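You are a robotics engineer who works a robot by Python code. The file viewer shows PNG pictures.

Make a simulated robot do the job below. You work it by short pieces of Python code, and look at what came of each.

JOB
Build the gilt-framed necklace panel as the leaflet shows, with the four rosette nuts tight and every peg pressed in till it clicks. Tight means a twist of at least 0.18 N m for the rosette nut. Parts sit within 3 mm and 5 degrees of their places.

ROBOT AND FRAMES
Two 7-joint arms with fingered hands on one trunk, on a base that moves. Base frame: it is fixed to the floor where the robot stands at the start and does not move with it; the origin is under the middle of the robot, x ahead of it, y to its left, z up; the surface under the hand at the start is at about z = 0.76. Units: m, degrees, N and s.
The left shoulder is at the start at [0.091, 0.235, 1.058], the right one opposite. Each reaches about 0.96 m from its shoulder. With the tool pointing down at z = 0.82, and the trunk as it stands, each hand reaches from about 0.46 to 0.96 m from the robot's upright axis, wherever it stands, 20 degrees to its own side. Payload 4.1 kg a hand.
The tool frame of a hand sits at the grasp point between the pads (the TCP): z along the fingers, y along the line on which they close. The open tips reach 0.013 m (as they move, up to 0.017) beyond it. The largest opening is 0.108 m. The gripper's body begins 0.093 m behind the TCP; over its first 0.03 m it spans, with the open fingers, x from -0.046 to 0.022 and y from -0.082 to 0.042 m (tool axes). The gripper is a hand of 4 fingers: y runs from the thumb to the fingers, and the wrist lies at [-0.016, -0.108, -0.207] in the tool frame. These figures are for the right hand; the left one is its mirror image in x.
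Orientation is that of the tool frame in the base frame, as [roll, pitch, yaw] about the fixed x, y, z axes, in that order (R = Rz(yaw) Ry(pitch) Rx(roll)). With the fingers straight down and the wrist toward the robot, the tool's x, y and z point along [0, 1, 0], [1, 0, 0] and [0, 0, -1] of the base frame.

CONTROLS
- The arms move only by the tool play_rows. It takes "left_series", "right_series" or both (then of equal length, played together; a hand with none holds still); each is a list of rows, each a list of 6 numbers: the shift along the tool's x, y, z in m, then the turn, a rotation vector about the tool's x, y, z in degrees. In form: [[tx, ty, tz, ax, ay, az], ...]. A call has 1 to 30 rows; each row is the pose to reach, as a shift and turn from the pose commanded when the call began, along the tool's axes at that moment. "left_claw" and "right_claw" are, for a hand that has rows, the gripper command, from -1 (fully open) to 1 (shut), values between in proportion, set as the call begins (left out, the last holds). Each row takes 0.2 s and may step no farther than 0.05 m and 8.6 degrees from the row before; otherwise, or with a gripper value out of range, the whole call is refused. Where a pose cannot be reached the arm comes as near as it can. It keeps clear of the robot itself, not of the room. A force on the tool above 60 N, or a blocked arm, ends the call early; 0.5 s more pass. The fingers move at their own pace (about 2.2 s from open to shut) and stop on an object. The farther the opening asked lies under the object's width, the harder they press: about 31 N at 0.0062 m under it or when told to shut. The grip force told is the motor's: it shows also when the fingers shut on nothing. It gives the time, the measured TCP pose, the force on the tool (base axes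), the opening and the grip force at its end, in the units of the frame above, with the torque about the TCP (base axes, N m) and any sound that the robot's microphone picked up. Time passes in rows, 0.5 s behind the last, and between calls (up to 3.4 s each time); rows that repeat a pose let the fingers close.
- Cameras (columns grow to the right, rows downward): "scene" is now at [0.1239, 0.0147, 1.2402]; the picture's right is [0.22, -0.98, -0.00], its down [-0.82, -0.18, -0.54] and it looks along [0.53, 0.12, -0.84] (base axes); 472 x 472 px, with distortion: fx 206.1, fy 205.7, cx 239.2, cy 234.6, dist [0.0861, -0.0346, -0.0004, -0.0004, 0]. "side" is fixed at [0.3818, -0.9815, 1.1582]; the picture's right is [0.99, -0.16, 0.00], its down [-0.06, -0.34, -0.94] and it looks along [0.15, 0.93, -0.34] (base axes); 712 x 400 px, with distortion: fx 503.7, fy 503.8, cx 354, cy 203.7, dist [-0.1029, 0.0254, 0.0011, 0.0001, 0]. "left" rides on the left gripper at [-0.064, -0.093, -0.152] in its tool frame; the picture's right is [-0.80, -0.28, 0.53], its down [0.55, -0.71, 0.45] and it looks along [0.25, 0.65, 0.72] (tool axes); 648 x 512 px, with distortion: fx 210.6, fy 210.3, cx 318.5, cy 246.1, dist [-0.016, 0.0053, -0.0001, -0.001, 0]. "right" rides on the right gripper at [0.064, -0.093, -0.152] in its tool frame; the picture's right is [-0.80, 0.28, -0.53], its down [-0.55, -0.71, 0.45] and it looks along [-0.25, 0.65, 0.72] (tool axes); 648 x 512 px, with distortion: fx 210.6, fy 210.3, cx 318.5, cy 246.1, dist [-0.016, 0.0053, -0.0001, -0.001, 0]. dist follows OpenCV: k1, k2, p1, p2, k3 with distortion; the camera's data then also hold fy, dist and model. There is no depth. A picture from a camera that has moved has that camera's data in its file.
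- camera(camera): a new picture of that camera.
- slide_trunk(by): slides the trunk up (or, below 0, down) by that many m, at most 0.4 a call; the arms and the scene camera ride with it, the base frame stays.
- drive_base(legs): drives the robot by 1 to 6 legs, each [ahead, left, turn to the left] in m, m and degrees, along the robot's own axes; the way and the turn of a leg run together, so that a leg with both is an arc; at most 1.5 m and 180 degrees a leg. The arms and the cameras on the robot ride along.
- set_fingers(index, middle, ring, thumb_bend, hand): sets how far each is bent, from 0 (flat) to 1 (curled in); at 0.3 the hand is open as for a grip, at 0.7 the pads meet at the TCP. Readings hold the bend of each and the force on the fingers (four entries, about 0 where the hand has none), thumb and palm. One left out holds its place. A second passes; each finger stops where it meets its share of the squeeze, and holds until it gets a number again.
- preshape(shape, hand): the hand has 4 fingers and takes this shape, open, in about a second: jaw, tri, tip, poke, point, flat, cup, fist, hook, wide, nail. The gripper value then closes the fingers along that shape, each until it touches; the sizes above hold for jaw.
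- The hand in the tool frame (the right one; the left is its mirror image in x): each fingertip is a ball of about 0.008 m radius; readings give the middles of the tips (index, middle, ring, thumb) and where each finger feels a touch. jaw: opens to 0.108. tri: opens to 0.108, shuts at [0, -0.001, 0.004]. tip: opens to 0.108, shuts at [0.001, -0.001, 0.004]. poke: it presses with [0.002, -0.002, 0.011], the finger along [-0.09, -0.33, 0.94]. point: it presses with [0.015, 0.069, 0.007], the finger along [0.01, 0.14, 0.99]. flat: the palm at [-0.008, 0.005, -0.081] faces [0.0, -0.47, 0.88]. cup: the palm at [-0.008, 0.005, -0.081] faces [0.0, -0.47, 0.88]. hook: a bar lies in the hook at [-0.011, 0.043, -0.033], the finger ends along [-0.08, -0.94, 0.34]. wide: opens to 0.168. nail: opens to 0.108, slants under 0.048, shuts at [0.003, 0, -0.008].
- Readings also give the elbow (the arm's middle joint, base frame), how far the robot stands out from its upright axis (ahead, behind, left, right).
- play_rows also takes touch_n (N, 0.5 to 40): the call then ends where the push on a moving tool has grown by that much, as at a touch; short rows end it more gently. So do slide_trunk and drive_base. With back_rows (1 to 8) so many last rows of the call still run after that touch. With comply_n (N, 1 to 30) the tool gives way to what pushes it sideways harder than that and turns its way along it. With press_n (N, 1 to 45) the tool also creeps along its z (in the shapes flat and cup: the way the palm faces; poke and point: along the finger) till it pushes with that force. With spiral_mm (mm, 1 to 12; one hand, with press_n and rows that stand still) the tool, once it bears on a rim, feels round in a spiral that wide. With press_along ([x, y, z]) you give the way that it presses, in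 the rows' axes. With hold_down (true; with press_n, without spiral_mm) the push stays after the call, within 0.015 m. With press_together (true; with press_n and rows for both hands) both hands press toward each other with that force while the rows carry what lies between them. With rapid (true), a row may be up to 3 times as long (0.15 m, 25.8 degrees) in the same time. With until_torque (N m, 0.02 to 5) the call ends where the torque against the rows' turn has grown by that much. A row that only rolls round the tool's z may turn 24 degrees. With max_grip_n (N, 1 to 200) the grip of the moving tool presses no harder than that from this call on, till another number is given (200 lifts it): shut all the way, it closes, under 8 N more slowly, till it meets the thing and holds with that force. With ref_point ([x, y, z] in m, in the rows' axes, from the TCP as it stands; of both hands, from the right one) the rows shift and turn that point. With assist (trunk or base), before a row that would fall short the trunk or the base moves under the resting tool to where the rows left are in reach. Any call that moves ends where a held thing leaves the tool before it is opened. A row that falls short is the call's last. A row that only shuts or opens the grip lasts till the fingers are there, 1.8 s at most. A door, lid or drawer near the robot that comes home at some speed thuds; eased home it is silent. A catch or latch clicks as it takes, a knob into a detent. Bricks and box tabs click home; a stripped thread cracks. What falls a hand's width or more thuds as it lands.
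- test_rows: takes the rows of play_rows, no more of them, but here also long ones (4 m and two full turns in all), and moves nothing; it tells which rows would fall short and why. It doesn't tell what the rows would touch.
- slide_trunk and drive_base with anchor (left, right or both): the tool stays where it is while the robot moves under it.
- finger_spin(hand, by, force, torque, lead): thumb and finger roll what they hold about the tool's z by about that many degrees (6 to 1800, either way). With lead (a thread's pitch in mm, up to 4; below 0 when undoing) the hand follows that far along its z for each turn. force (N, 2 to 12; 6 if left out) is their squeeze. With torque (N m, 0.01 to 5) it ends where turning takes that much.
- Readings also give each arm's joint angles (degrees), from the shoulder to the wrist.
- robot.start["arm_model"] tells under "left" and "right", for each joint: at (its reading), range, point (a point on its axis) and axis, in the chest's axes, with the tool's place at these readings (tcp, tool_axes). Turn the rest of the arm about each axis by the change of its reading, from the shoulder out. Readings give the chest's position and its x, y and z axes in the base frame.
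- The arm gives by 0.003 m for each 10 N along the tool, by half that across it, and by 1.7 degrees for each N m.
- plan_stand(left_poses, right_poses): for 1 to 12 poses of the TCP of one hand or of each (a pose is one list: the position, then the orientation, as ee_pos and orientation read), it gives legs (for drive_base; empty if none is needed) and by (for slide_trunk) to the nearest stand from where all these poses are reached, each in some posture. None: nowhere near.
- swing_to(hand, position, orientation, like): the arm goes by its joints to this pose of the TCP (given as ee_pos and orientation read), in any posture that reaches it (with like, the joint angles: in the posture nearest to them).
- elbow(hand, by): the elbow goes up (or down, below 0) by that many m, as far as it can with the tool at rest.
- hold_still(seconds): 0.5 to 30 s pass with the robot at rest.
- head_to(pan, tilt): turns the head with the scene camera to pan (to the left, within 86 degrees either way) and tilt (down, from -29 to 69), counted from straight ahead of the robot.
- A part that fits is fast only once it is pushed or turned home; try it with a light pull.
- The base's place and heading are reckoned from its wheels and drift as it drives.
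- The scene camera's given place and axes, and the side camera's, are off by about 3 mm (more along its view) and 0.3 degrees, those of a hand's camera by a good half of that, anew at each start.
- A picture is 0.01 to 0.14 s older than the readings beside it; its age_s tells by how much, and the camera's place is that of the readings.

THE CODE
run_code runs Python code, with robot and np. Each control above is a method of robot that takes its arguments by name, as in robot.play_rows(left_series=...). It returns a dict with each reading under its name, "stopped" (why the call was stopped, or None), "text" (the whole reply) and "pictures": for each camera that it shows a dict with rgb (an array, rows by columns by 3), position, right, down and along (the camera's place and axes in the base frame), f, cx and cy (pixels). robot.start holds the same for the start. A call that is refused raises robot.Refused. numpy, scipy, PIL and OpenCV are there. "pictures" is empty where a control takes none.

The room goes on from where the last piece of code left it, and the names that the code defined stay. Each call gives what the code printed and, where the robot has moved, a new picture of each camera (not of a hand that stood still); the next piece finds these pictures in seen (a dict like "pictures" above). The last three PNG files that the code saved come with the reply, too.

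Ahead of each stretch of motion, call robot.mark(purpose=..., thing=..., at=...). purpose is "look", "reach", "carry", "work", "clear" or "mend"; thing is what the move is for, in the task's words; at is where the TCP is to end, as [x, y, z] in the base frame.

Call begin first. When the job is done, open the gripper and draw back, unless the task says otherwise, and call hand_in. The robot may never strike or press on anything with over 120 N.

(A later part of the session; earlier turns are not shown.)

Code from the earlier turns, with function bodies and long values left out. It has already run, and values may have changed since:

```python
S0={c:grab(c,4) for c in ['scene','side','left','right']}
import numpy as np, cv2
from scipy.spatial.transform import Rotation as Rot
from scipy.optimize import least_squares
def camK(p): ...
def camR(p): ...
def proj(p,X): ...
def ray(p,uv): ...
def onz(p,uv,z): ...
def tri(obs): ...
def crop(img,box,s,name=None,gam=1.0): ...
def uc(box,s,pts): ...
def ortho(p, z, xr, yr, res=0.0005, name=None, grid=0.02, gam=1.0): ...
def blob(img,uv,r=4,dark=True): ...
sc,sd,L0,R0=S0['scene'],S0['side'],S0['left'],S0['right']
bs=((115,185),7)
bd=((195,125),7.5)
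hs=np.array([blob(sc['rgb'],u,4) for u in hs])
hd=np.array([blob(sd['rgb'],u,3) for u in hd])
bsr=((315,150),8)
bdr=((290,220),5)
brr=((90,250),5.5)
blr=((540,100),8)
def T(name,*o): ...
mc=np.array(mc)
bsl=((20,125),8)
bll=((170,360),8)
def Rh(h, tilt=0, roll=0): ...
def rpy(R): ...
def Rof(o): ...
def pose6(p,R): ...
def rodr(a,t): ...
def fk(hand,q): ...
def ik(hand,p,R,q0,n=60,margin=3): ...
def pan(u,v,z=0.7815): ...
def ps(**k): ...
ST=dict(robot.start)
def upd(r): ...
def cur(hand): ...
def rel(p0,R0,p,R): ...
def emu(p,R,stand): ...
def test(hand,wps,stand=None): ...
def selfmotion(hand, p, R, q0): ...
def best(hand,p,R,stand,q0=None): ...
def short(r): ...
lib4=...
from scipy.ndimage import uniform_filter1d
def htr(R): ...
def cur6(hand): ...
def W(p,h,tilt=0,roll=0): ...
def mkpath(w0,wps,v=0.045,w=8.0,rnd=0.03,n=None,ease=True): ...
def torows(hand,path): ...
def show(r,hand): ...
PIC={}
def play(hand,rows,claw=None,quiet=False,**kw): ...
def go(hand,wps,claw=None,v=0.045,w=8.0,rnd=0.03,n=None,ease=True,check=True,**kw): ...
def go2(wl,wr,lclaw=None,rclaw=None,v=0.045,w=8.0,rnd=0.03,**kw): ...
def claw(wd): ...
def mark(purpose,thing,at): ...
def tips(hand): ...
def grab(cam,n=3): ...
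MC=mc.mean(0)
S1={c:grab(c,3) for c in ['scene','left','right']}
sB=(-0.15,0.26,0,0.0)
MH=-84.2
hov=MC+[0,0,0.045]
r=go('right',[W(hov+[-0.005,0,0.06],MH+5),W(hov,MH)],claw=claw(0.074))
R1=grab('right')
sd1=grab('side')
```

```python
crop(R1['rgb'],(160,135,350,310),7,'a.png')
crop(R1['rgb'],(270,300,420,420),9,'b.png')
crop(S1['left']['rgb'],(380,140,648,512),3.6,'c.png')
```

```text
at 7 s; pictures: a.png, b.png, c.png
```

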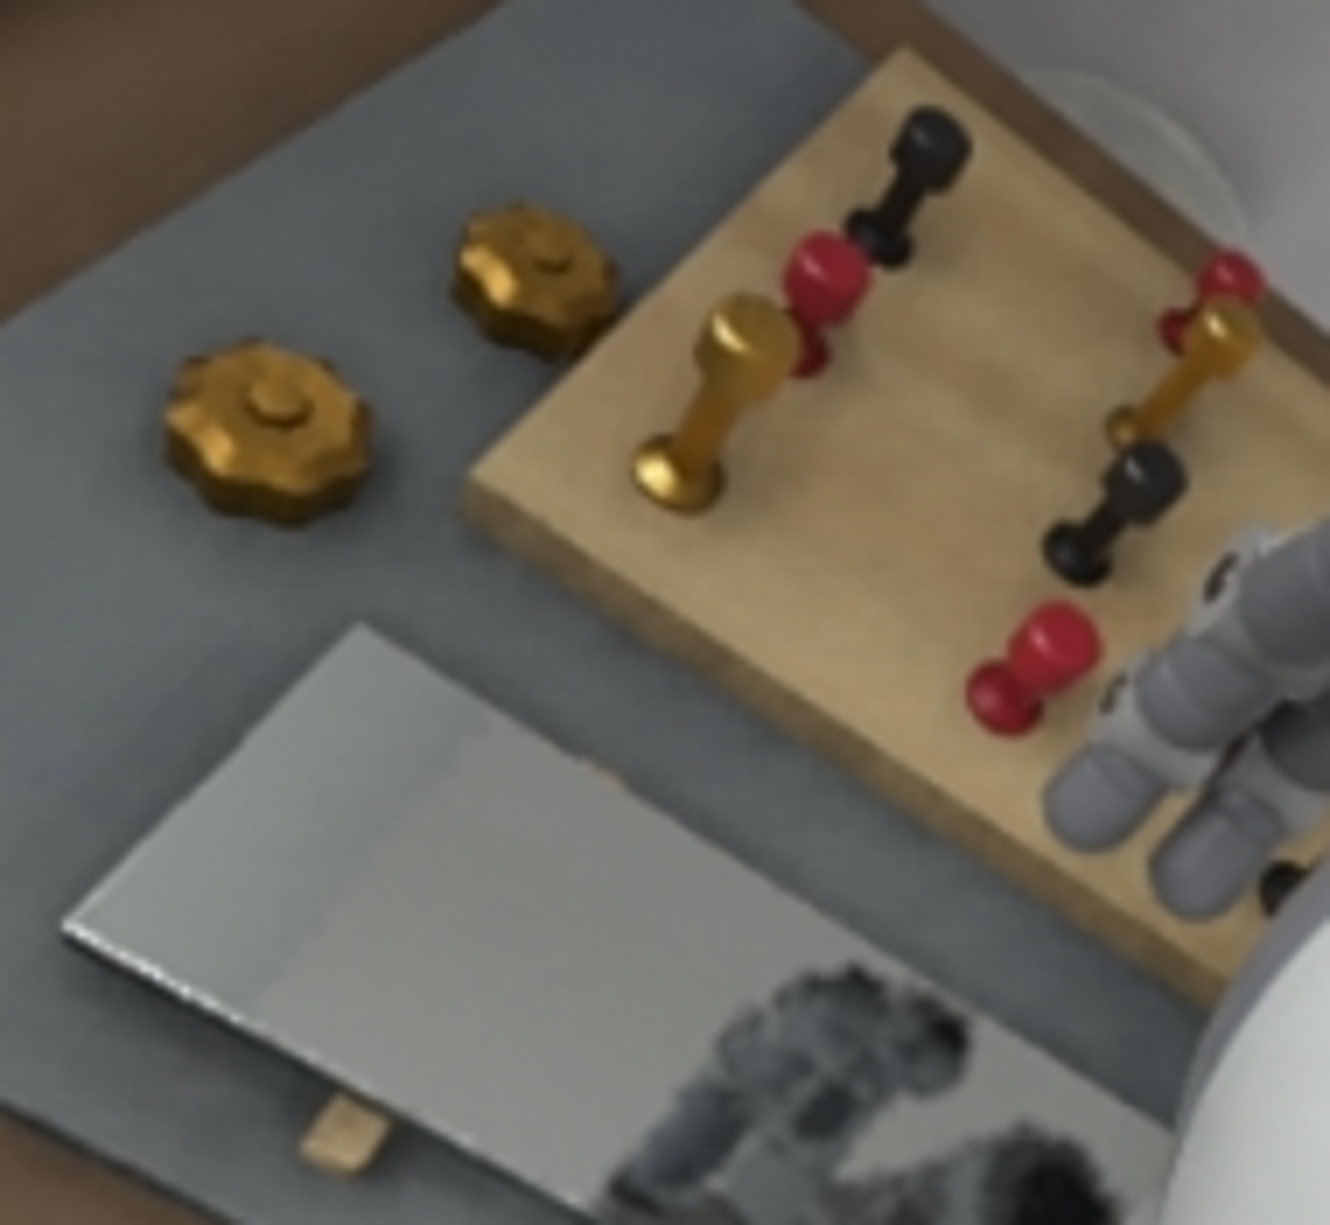

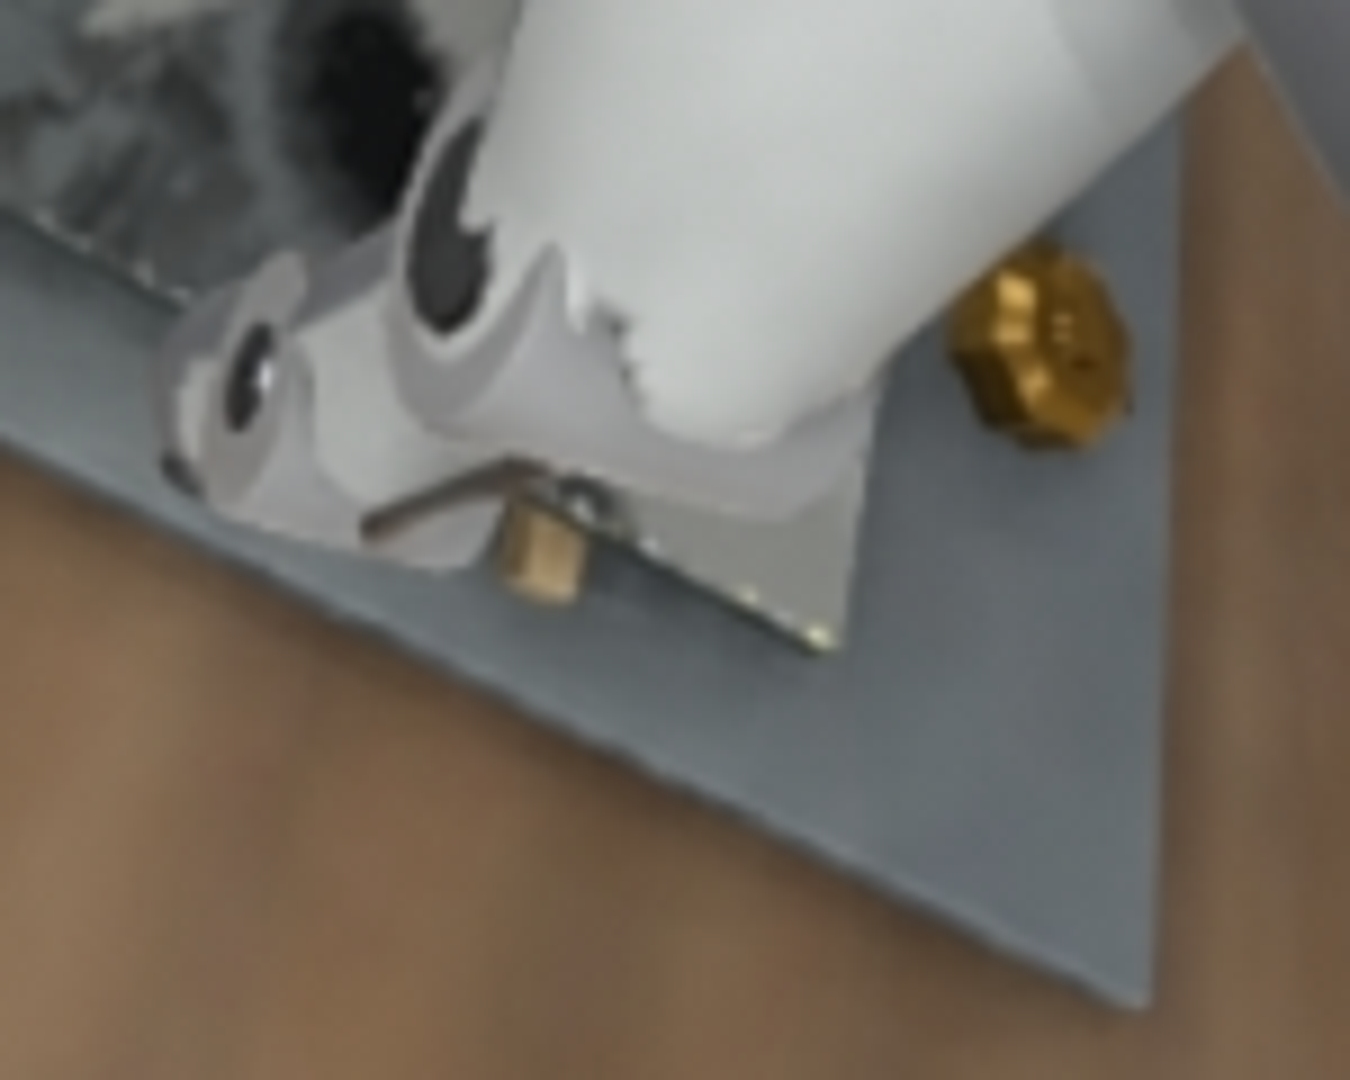

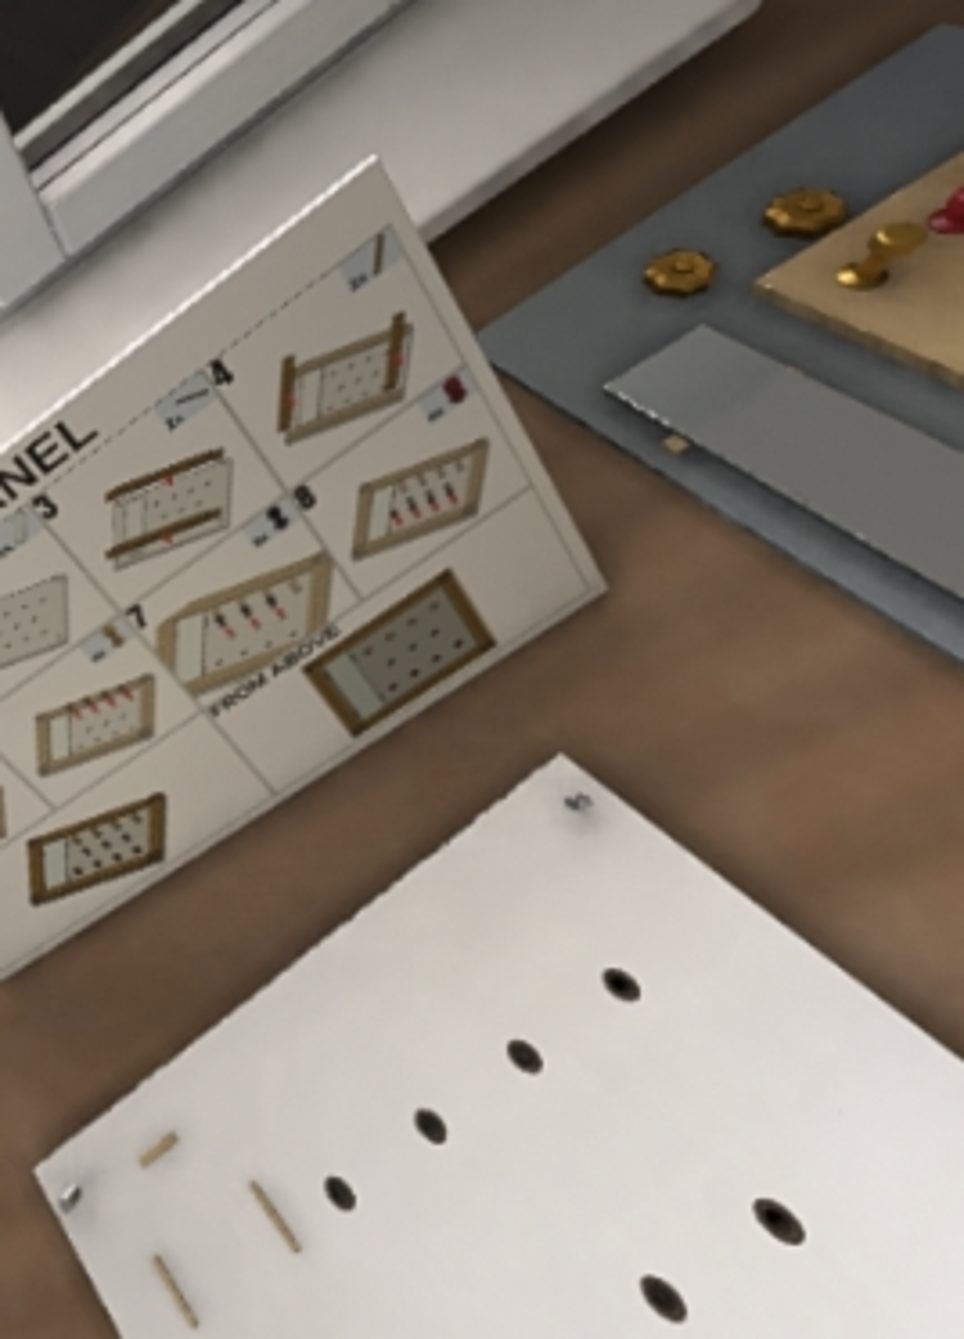

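```python
lib5=r'''
MOUNT={c:np.zeros(6) for c in('scene','side','left','right')}
def adj(p,m=None):
    m=MOUNT[p['cam']] if m is None else m
    R=camR(p); q=dict(p)
    q['position']=p['position']+m[:3]@R
    R2=Rot.from_rotvec(m[3:]).as_matrix()@R
    q['right'],q['down'],q['along']=R2
    return q
def holeblob(p,X,rad=0.0075):
    # darkness-weighted centre on the plane z=X[2], returned as a pixel
    X=np.array(X,float)
    for it in range(3):
        g=np.arange(-rad*1.5,rad*1.5+1e-9,0.0003); A,B=np.meshgrid(g,g,indexing='ij')
        uv=proj(p,np.stack([X[0]+A,X[1]+B,0*A+X[2]],-1)).astype(np.float32)
        if uv.min()<1 or uv[...,0].max()>p['rgb'].shape[1]-2 or uv[...,1].max()>p['rgb'].shape[0]-2: return None
        im=cv2.remap(p['rgb'].astype(np.float32).mean(2),uv[...,0],uv[...,1],cv2.INTER_LINEAR)
        rr=np.hypot(A,B); bg=np.median(im[(rr>rad*1.2)&(rr<rad*1.5)]); lo=np.percentile(im[rr<rad],10)
        if bg-lo<25: return None
        m=np.clip(((bg-im)/(bg-lo)-0.25)/0.35,0,1)*(rr<rad*1.35)
        X[0]+=(m*A).sum()/m.sum(); X[1]+=(m*B).sum()/m.sum()
    return proj(p,X)
'''
open('lib5.py','w').write(lib5); exec(lib5)
for c in S0: S0[c]['cam']=c
S0['right']['tcp'],S0['right']['Rt']=np.array(robot.start['right_ee_pos']),Rof(robot.start['right_orientation'])
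V={'sc0':S0['scene'],'sd':S0['side'],'L0':S0['left'],'R0':S0['right'],'sc1':S1['scene'],'L1':S1['left'],'R0b':S1['right'],'R1':R1}
OBS=[]
def ob(v,b,d,s=0.35):
    for n,uv in d.items(): OBS.append((v,n,uc(*b,uv),s))
ob('sc0',bsr,{'mFL':(152,186),'mFR':(298,193),'mNR':(410,655),'mNL':(221,642),'n0':(428,750),'n1':(1083,703),'n2':(350,150),'eh':(866,267),'hNL':(497,588),'hNR':(1131,636),'hFL':(392,195),'tNL':(178,845),'tFL':(78,100),
 'g0':(533,160),'r0':(643,200),'k0':(793,192),'r1':(560,328),'k1':(716,323),'g1':(875,315),'r2':(993,360),'k2':(627,471),'g2':(797,468),'r3':(922,510),'g3':(1117,493)},0.4)
ob('R0',brr,{'mFL':(615,88),'mFR':(771,158),'mNR':(366,903),'mNL':(109,848),'n0':(252,1092),'n1':(1060,1012),'n2':(866,120),'n3':(997,204),'eh':(1199,405),'hNL':(581,775),'hNR':(1143,922),'hFL':(864,192),
 'g0':(930,245),'r0':(1028,308),'k0':(1139,348),'r1':(834,455),'k1':(966,496),'k2':(731,701),'g2':(888,747),'r3':(1008,783),'g3':(1155,824)})
ob('sd',bdr,{'mFR':(880,130),'mNR':(283,206),'mNL':(243,136),'n0':(177,213),'n1':(495,522),'n2':(991,150),'n3':(1060,226),'eh':(1126,422),'hNL':(413,246),'hNR':(620,567),'hFL':(940,179),'hFR':(1250,453),'tNL':(38,174),'tFL':(955,67),
 'g0':(918,107),'r0':(980,207),'k0':(1057,255),'r1':(716,173),'k1':(777,215),'g1':(846,261),'r2':(913,381),'k2':(512,180),'g2':(562,219),'r3':(616,337),'g3':(681,372)},0.4)
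ob('L0',blr,{'mFL':(300,778),'mFR':(622,572),'n2':(545,410)},0.5)
ob('R1',((160,135),7),{'mFL':(63,921),'mFR':(360,622),'n2':(278,398),'n3':(548,248),'hFL':(468,473),'hFR':(905,44),'g0':(754,327),'r0':(832,260),'k0':(938,133),'r1':(1064,632),'k1':(1154,466),'g1':(1231,322)})
ob('R1',((270,300),9),{'mNL':(843,645),'n0':(1082,332),'tNL':(1150,1005)},0.5)
ob('L1',((380,140),3.6),{'mFL':(603,386),'mFR':(703,324),'n2':(683,266),'n3':(811,205),'hFL':(757,284),'g0':(901,236),'cFR':(561,752),'cFL':(33,1168)},0.5)
ob('sc0',bs,{'cFL':(283,97),'cFR':(1145,100),'cNR':(1238,730),'cNL':(95,738)},0.4)
ob('sd',bd,{'cFL':(862,312),'cFR':(1252,638),'cNR':(292,781),'cNL':(113,401)},0.4)
ob('L0',((340,325),4.5),{'cFR':(1018,53),'cFL':(66,797)},0.5)
ob('sc0',bsl,{'S1f':(819,200),'S2f':(609,226),'L1f':(600,141),'L2f':(447,131)},0.3)
ob('L0',bll,{'S1f':(601,338),'S2f':(420,597),'L1f':(341,389),'L2f':(191,493)},0.3)
H0=np.array([tri([(sc,a),(sd,b)])[0] for a,b in zip(hs,hd)])
for v in ['sc0','sd','L0','sc1','L1']:
    for i,X in enumerate(H0):
        uv=holeblob(V[v],X,0.009 if v!='sd' else 0.012)
        if uv is not None and (proj(V[v],X)>0).all(): OBS.append((v,'h%d'%i,uv,0.15))
print([(v,n) for v,n,_,_ in OBS if n[0]=='h' and n[1].isdigit() and v[0]=='L'])
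def grp(n):
    if n[0]=='m': return 'mir'
    if n[0]=='n': return 'nut'
    if n[0]=='c' or (n[0]=='h' and n[1].isdigit()): return 'pan'
    if n[0]=='h' or n=='eh': return 'hold'
    if n[0]=='t': return 'mat'
    return n[0]
def bundle():
    names=sorted({n for _,n,_,_ in OBS}); G=sorted({grp(n) for n in names}); cams=list(MOUNT); vs=list(V)
    X0={n:tri([(V[v],uv) for v,m,uv,_ in OBS if m==n])[0] for n in names}
    x0=np.r_[np.zeros(24),np.zeros(6*len(vs)),np.ravel([X0[n][:2] for n in names]),[np.mean([X0[n][2] for n in names if grp(n)==g]) for g in G]]
    o=24+6*len(vs)
    def unpack(x):
        M={c:x[6*i:6*i+6] for i,c in enumerate(cams)}; D={v:x[24+6*i:30+6*i] for i,v in enumerate(vs)}
        z=dict(zip(G,x[o+2*len(names):]))
        return M,D,{n:np.r_[x[o+2*i:o+2*i+2],z[grp(n)]] for i,n in enumerate(names)},z
    def res(x):
        M,D,X,z=unpack(x); r=[]
        for v in vs:
            oo=[t for t in OBS if t[0]==v]
            if oo: r.append(((proj(adj(V[v],M[V[v]['cam']]+D[v]),np.array([X[t[1]] for t in oo]))-np.array([t[2] for t in oo]))/np.array([t[3] for t in oo])[:,None]).ravel())
            r.append(D[v]/np.r_[[2e-4]*3,[np.radians(0.04)]*3])
        for c in cams:
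            k=1 if c in('scene','side') else 0.6
            r.append(M[c]/(k*np.r_[0.002,0.002,0.004,[np.radians(0.25)]*3]))
        return np.concatenate(r)
    s=least_squares(res,x0,loss='soft_l1',x_scale=1e-3)
    M,D,X,z=unpack(s.x); C=np.linalg.inv(s.jac.T@s.jac); sg=np.sqrt(np.diag(C))
    for i,c in enumerate(cams): print(c,M[c][:3]*1e3,np.degrees(M[c][3:]),'+-',sg[6*i:6*i+3]*1e3)
    print({g:(round(z[g],4),round(e*1e3,1)) for g,e in zip(G,sg[-len(G):])},'rms',np.sqrt(np.mean(s.fun**2)))
    return M,X
M,X=bundle(); MOUNT.update(M)
for n in X: print(n,X[n])
```

```text
[('L0', 'h2'), ('L0', 'h3'), ('L1', 'h0'), ('L1', 'h1'), ('L1', 'h2'), ('L1', 'h3'), ('L1', 'h6')]
scene [3.9085 1.125  6.1518] [ 0.0916  0.0029 -0.032 ] +- [1.2774 1.5142 1.693 ]
side [ 0.4565 -0.0613 -5.7083] [ 0.1621 -0.0645 -0.1127] +- [1.4075 1.453  2.0384]
left [ 0.3577 -0.598   2.8433] [ 0.055  -0.0088  0.021 ] +- [1.0244 1.0119 1.4391]
right [ 1.658  -0.5154  0.7673] [ 0.0682 -0.08   -0.0737] +- [1.1985 0.8113 1.0272]
{'L': (np.float64(0.7753), np.float64(2.6)), 'S': (np.float64(0.7832), np.float64(2.3)), 'g': (np.float64(0.8184), np.float64(1.4)), 'hold': (np.float64(0.7786), np.float64(1.4)), 'k': (np.float64(0.8104), np.float64(1.4)), 'mat': (np.float64(0.7664), np.float64(1.5)), 'mir': (np.float64(0.7806), np.float64(1.4)), 'nut': (np.float64(0.7812), np.float64(1.4)), 'pan': (np.float64(0.7797), np.float64(1.5)), 'r': (np.float64(0.8038), np.float64(1.4))} rms 0.5160833404973565
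L1f [0.6842 0.6611 0.7753]
L2f [0.6768 0.7295 0.7753]
S1f [0.662  0.5423 0.7832]
S2f [0.6244 0.6145 0.7832]
cFL [0.4817 0.3431 0.7797]
cFR [ 0.562  -0.0075  0.7797]
cNL [0.2188 0.2823 0.7797]
cNR [ 0.2984 -0.068   0.7797]
eh [ 0.7107 -0.415   0.7786]
g0 [ 0.6973 -0.2802  0.8184]
g1 [ 0.6367 -0.3765  0.8184]
g2 [ 0.5616 -0.3387  0.8184]
g3 [ 0.5705 -0.4288  0.8184]
h0 [0.4434 0.1991 0.7797]
h1 [0.4554 0.1464 0.7797]
h10 [0.3508 0.0116 0.7797]
h2 [0.4675 0.0939 0.7797]
h3 [0.4796 0.0412 0.7797]
h4 [0.3852 0.1579 0.7797]
h5 [0.3971 0.1054 0.7797]
h6 [0.4093 0.0528 0.7797]
h7 [0.3149 0.1696 0.7797]
h8 [0.3268 0.1169 0.7797]
h9 [0.3386 0.0643 0.7797]
hFL [ 0.7195 -0.2539  0.7786]
hFR [ 0.7372 -0.438   0.7786]
hNL [ 0.5305 -0.2713  0.7786]
hNR [ 0.5483 -0.4563  0.7786]
k0 [ 0.706  -0.3698  0.8104]
k1 [ 0.6321 -0.3317  0.8104]
k2 [ 0.5574 -0.2938  0.8104]
mFL [ 0.7063 -0.1615  0.7806]
mFR [ 0.7115 -0.2187  0.7806]
mNL [ 0.487  -0.1835  0.7806]
mNR [ 0.4926 -0.2403  0.7806]
n0 [ 0.4572 -0.2417  0.7812]
n1 [ 0.5199 -0.4346  0.7812]
n2 [ 0.7444 -0.2406  0.7812]
n3 [ 0.7414 -0.3023  0.7812]
r0 [ 0.7016 -0.3249  0.8038]
r1 [ 0.6275 -0.2874  0.8038]
r2 [ 0.6402 -0.422   0.8038]
r3 [ 0.5662 -0.3836  0.8038]
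tFL [ 0.7743 -0.1396  0.7664]
tNL [ 0.4148 -0.1729  0.7664]
at 7 s; pictures: none, as the robot has not moved
```

```python
print(proj(adj(R1),tips('right')),proj(R1,tips('right')), uc((160,135),7,[(1090,803),(1195,870)]))
MC=np.mean([X[k] for k in('mFL','mFR','mNL','mNR')],0); MH=5.7-90
g=MC+[0,0,0.0062]+Rh(MH)@[0.002,0.0008,0]
mark('reach','mirror',g)
r=go('right',[W(g,MH)],v=0.02)
R2=grab('right')
r=play('right',[[0]*6],claw=1,max_grip_n=10)
print(r['text'])
R3=grab('right'); sd2=grab('side')
crop(R3['rgb'],(110,190,430,420),4.2,'a.png')
crop(sd2['rgb'],(330,190,490,280),8,'b.png')
```

```text
[[315.7197 250.33  ]
 [331.3952 259.752 ]
 [385.8495 292.0914]
 [298.1173 344.0668]] [[317.6255 250.0619]
 [333.2107 259.4809]
 [388.1774 291.4592]
 [300.5345 343.198 ]] [[315.2143 249.2143]
 [330.2143 258.7857]]
t=8.5 right pose [  0.6021  -0.2025   0.7865 -84.1     -0.1     -0.    ] F [-0.5, 0.5, 0.0] T [0.03, -0.03, -0.03] w 0.0743 grip 0.1 stopped: None
    {"right joints allow a turn about the tool's z of": [260.0, -200.0]}
t=10.6 right pose [  0.6018  -0.2018   0.788  -84.5004   0.5     -0.1   ] F [0.8, 0.1, 1.5] T [0.08, 0.03, -0.04] w 0.0516 grip 4.9 stopped: None
    {'left_mean force': [0.02, 0.03, 0.12], 'right_mean force': [-0.07, 0.14, 0.49], 'right_touch': [[0.0101, 0.027, 0.0073], [-0.0092, 0.0272, 0.0071], None, [-0.0025, -0.0309, 0.0074]], "right joints allow a turn about the tool's z of": [260.0, -200.0]}
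time_s: 10.6
left_ee_pos: [0.6502, 0.1772, 1.1997]
left_orientation: [-179.9, 0.1, 90.0]
left_contact_force: [0.1, -0.2, 0.4]
left_mean force: [0.02, 0.03, 0.12]
left_wrist_torque: [-0.01, -0.01, 0.01]
left_width: 0.1076
left_finger_force: 0.0
left_shape: jaw
left_bend: [0.3, 0.3, 0.3, 0.3]
left_finger forces: [0.1, 0.0, 0.1, 0.1, 0.0, 0.1]
left_fingertips: [[-0.0091, 0.0607, 0.004], [0.0099, 0.0617, 0.0051], [0.0276, 0.0618, -0.0002], [0.0071, -0.061, 0.0014]]
left_joint angles: [71.8, 50.3, -35.6, 116.7, 60.8, -107.6, 64.9]
left_elbow: [0.4117, 0.4421, 1.2081]
right_ee_pos: [0.6018, -0.2018, 0.788]
right_orientation: [-179.5, 0.1, 5.5]
right_contact_force: [0.8, 0.1, 1.5]
right_mean force: [-0.07, 0.14, 0.49]
right_wrist_torque: [0.08, 0.03, -0.04]
right_width: 0.0516
right_finger_force: 4.9
right_shape: tri
right_bend: [0.51, 0.51, 1.0, 0.5]
right_finger forces: [1.7, 2.7, 0.1, 0.0, 4.9, 0.0]
right_fingertips: [[0.0097, 0.0329, 0.0036], [-0.0094, 0.033, 0.0056], [-0.0276, -0.0078, -0.0672], [-0.0031, -0.0361, 0.0033]]
right_touch: [[0.0101, 0.027, 0.0073], [-0.0092, 0.0272, 0.0071], -, [-0.0025, -0.0309, 0.0074]]
right_joint angles: [70.2, 37.4, -85.5, 80.8, -120.4, 99.7, -34.7]
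right_elbow: [0.4372, -0.3693, 1.1401]
right joints allow a turn about the tool's z of: [260.0, -200.0]
trunk travel left (down, up): [-0.72, 0.22]
robot x, y, heading: [0.0041, -0.0017, 0.1]
stands out: [0.733, 0.289, 0.524, 0.448]
chest position: [0.0049, 0.0004, 1.2126]
chest axes: [[1.0, 0.0, -0.0047], [0.0, 1.0, -0.0003], [0.0047, 0.0003, 1.0]]
head pan, tilt: [12.7, 56.8]
at 11 s; pictures: scene, right, side, a.png, b.png
```

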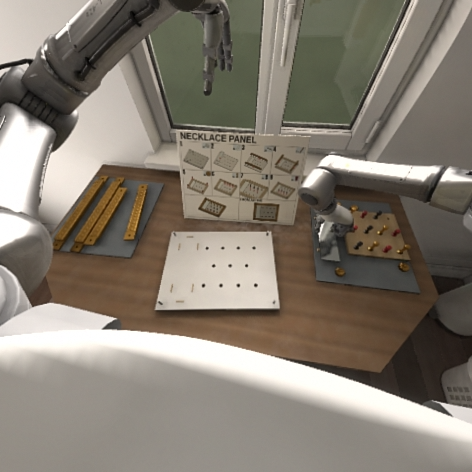

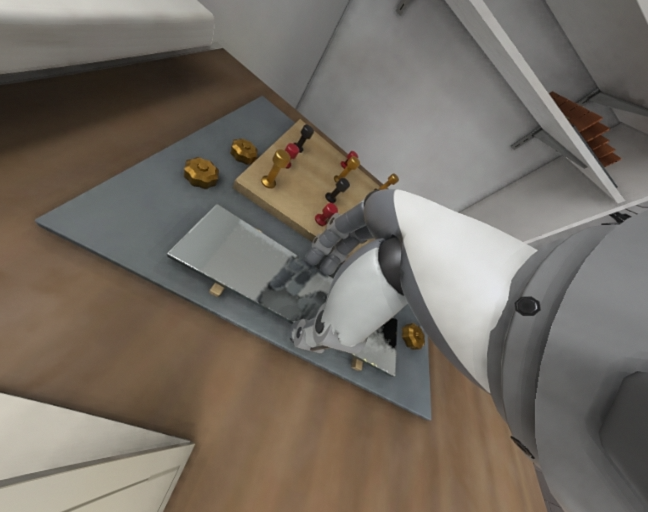

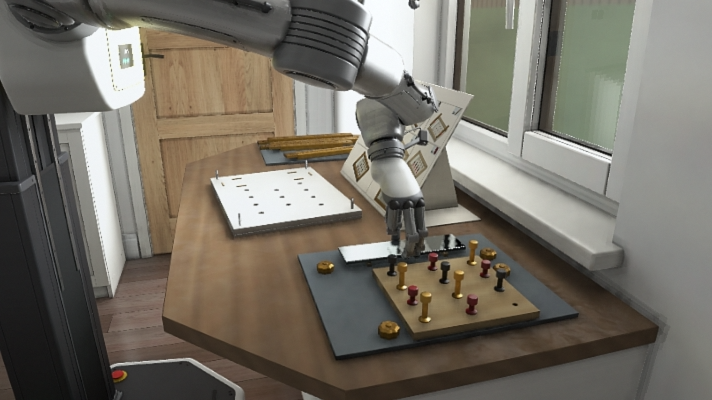

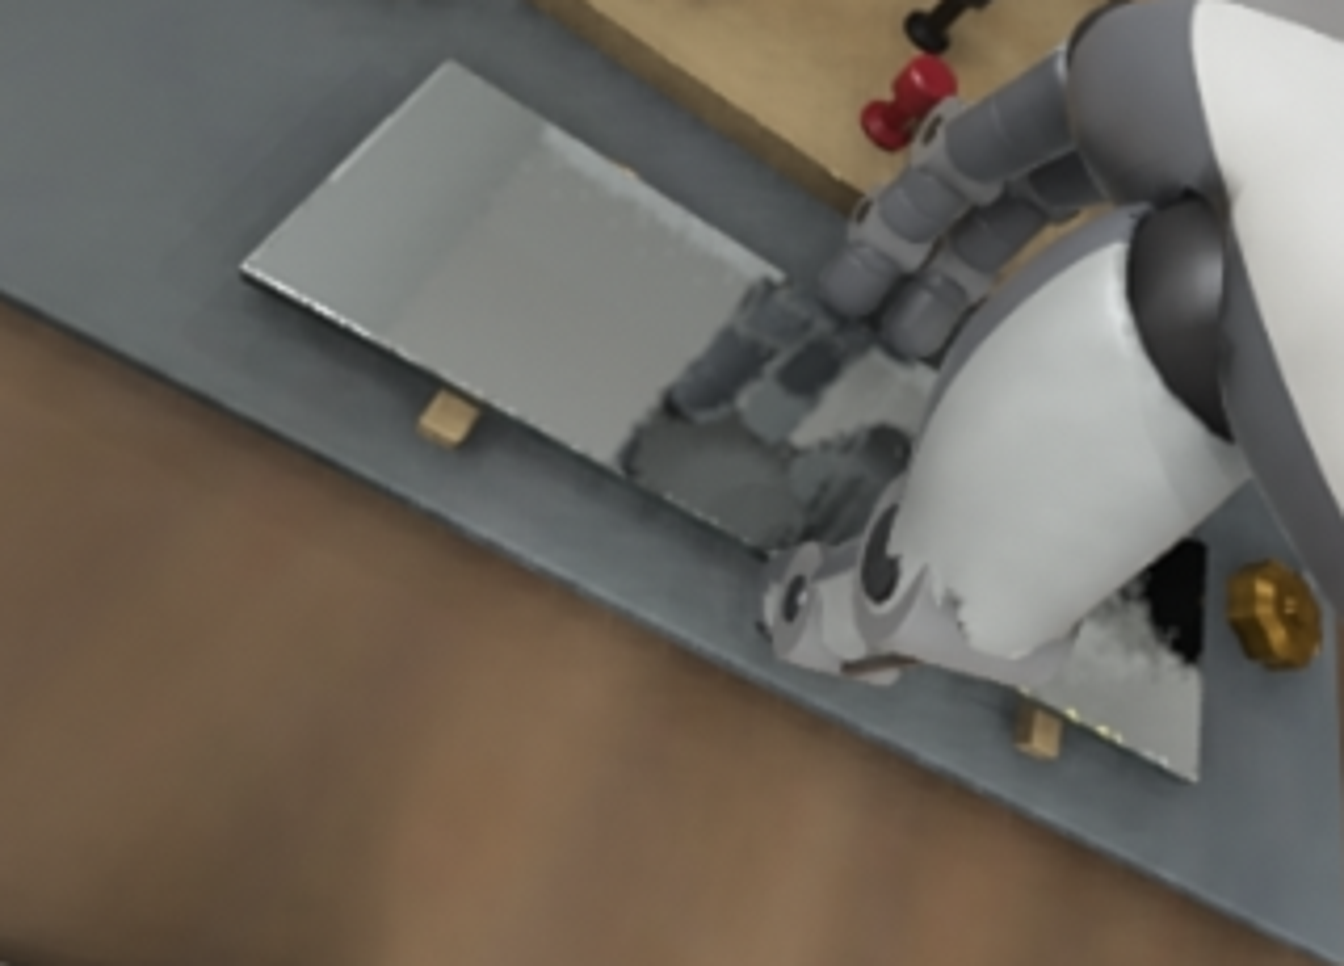

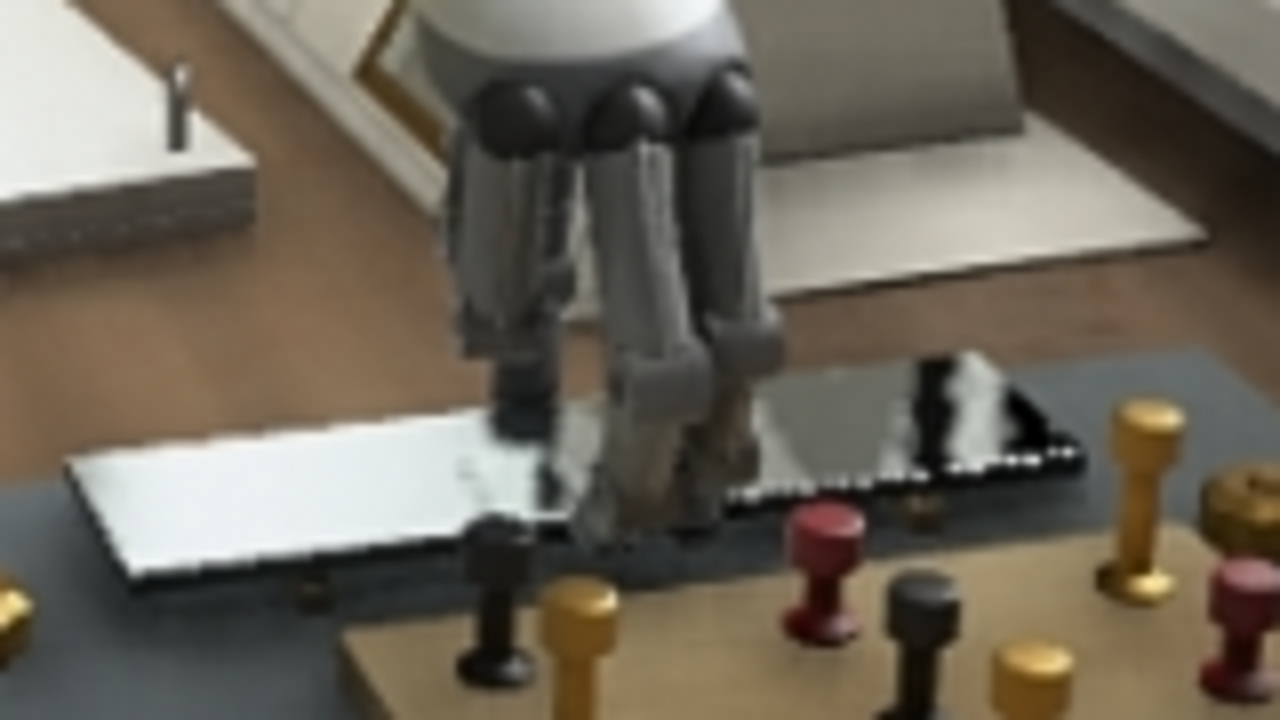

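```python
g2=g.copy(); g2[2]=0.7845
mark('mend','mirror',g2)
r=play('right',[[0,0,0.0005,0,0,0],[0,0,0.0012,0,0,0],[0,0,0.002,0,0,0]],claw=claw(0.064))
print(r['right_fingertips'],r.get('right_touch'))
if abs(cur6('right')[2]-0.7845)>0.0008:
    r=go('right',[W(g2,MH)],n=1)
r=play('right',[[0]*6],claw=1,max_grip_n=12)
print(r['right_fingertips'],r['right_finger forces'])
```

```text
t=12.4 right pose [  0.6004  -0.2021   0.7845 -84.5008   0.3     -0.3   ] F [-0.3, -0.8, 1.1] T [-0.03, 0.02, -0.03] w 0.0651 grip 0.1 stopped: None
    {"right joints allow a turn about the tool's z of": [260.0, -200.0]}
[[0.0097, 0.0401, 0.005], [-0.0083, 0.0392, 0.0033], [-0.0265, -0.0077, -0.0599], [-0.0039, -0.0404, 0.0036]] None
t=13.7 right pose [  0.6005  -0.202    0.7846 -84.5      0.3      0.    ] F [0.3, 0.0, 0.1] T [0.02, 0.01, -0.02] w 0.0526 grip 11.8 stopped: None
    {'left_mean force': [0.15, 0.0, -0.11], 'right_mean force': [-0.32, 0.42, -0.08], 'right_touch': [[0.0084, 0.0272, 0.0042], [-0.0085, 0.0276, 0.0043], None, [-0.0031, -0.0297, 0.0042]], "right joints allow a turn about the tool's z of": [260.0, -200.0]}
[[0.009, 0.0343, 0.0043], [-0.0095, 0.0336, 0.0036], [-0.0264, -0.0077, -0.0638], [-0.0035, -0.0355, 0.0028]] [5.5, 5.5, 0.0, 0.0, 10.6, 0.0]
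at 14 s; pictures: scene, side
```

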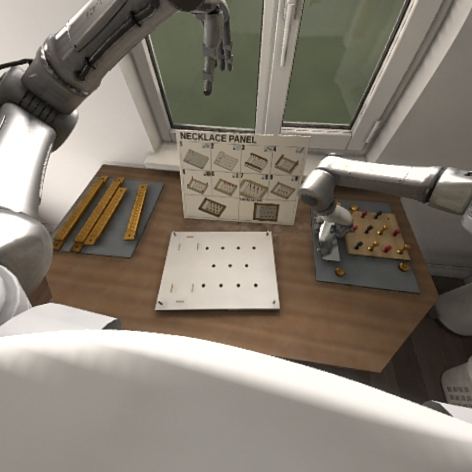

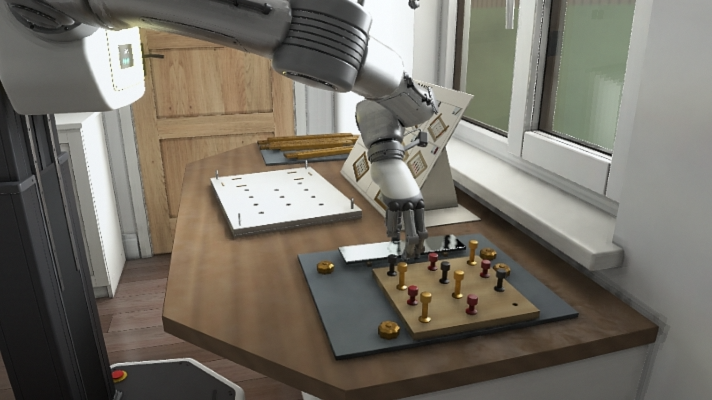

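```python
R3=grab('right')
p=cur6('right')
mark('carry','mirror',[0.36,0.09,0.855])
r=go('right',[W(p[:3]+[0,0,0.045],p[3]),W([0.51,-0.17,0.855],-80)],v=0.03,rnd=0.025)
print(r.get('right_touch'),r['right_finger forces'])
R4=grab('right'); sd3=grab('side',2)
if r['stopped'] is None and r['right_width']>0.045:
    r=upd(robot.drive_base(legs=[[-0.15,0.26,0]])); show(r,'right'); show(r,'left'); print(r['robot x, y, heading'])
```

```text
t=15.4 right pose [  0.5097  -0.1709   0.8556 -79.8003  -0.3      0.1   ] F [0.3, -0.4, -1.3] T [-0.02, 0.0, 0.01] w 0.0425 grip 11.8 stopped: None
    {'right_touch': [[0.0096, 0.0225, 0.0043], [-0.0088, 0.0234, 0.0041], None, [-0.009, -0.0334, 0.0116]], "right joints allow a turn about the tool's z of": [220.0, -200.0]}
[[0.0096, 0.0225, 0.0043], [-0.0088, 0.0234, 0.0041], None, [-0.009, -0.0334, 0.0116]] [4.6, 5.4, 0.1, 0.1, 11.2, 0.0]
at 15 s; pictures: scene, right, side
```

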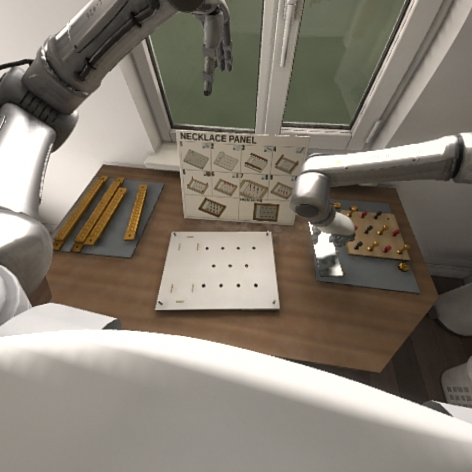

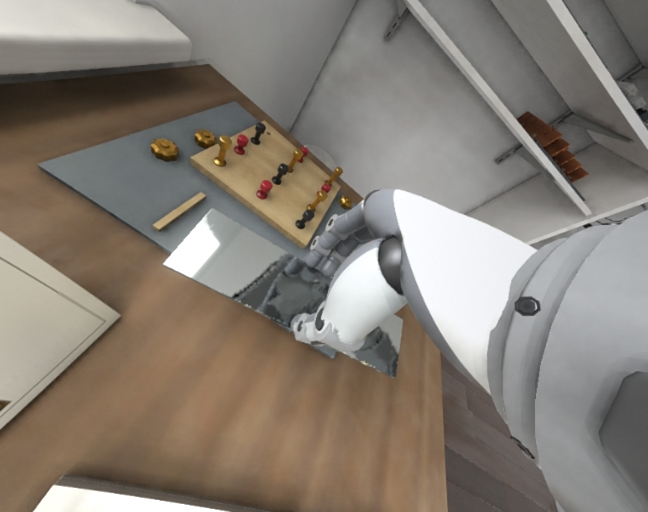

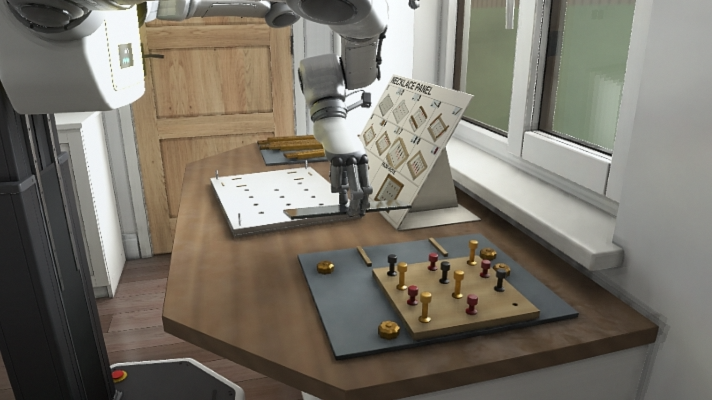

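```python
print(ST['right_fingertips'],ST['right_bend'])
crop(R3['rgb'],(140,180,430,400),4.5,'a.png')
crop(R4['rgb'],(140,180,430,400),4.5,'b.png')
crop(sd3['rgb'],(270,140,430,240),8,'c.png')
```

```text
[[0.0108, 0.0292, 0.0039], [-0.0087, 0.0288, 0.0044], [-0.0275, -0.0036, -0.0708], [-0.0032, -0.0304, 0.0031]] [0.54, 0.54, 1.0, 0.55]
at 15 s; pictures: a.png, b.png, c.png
```

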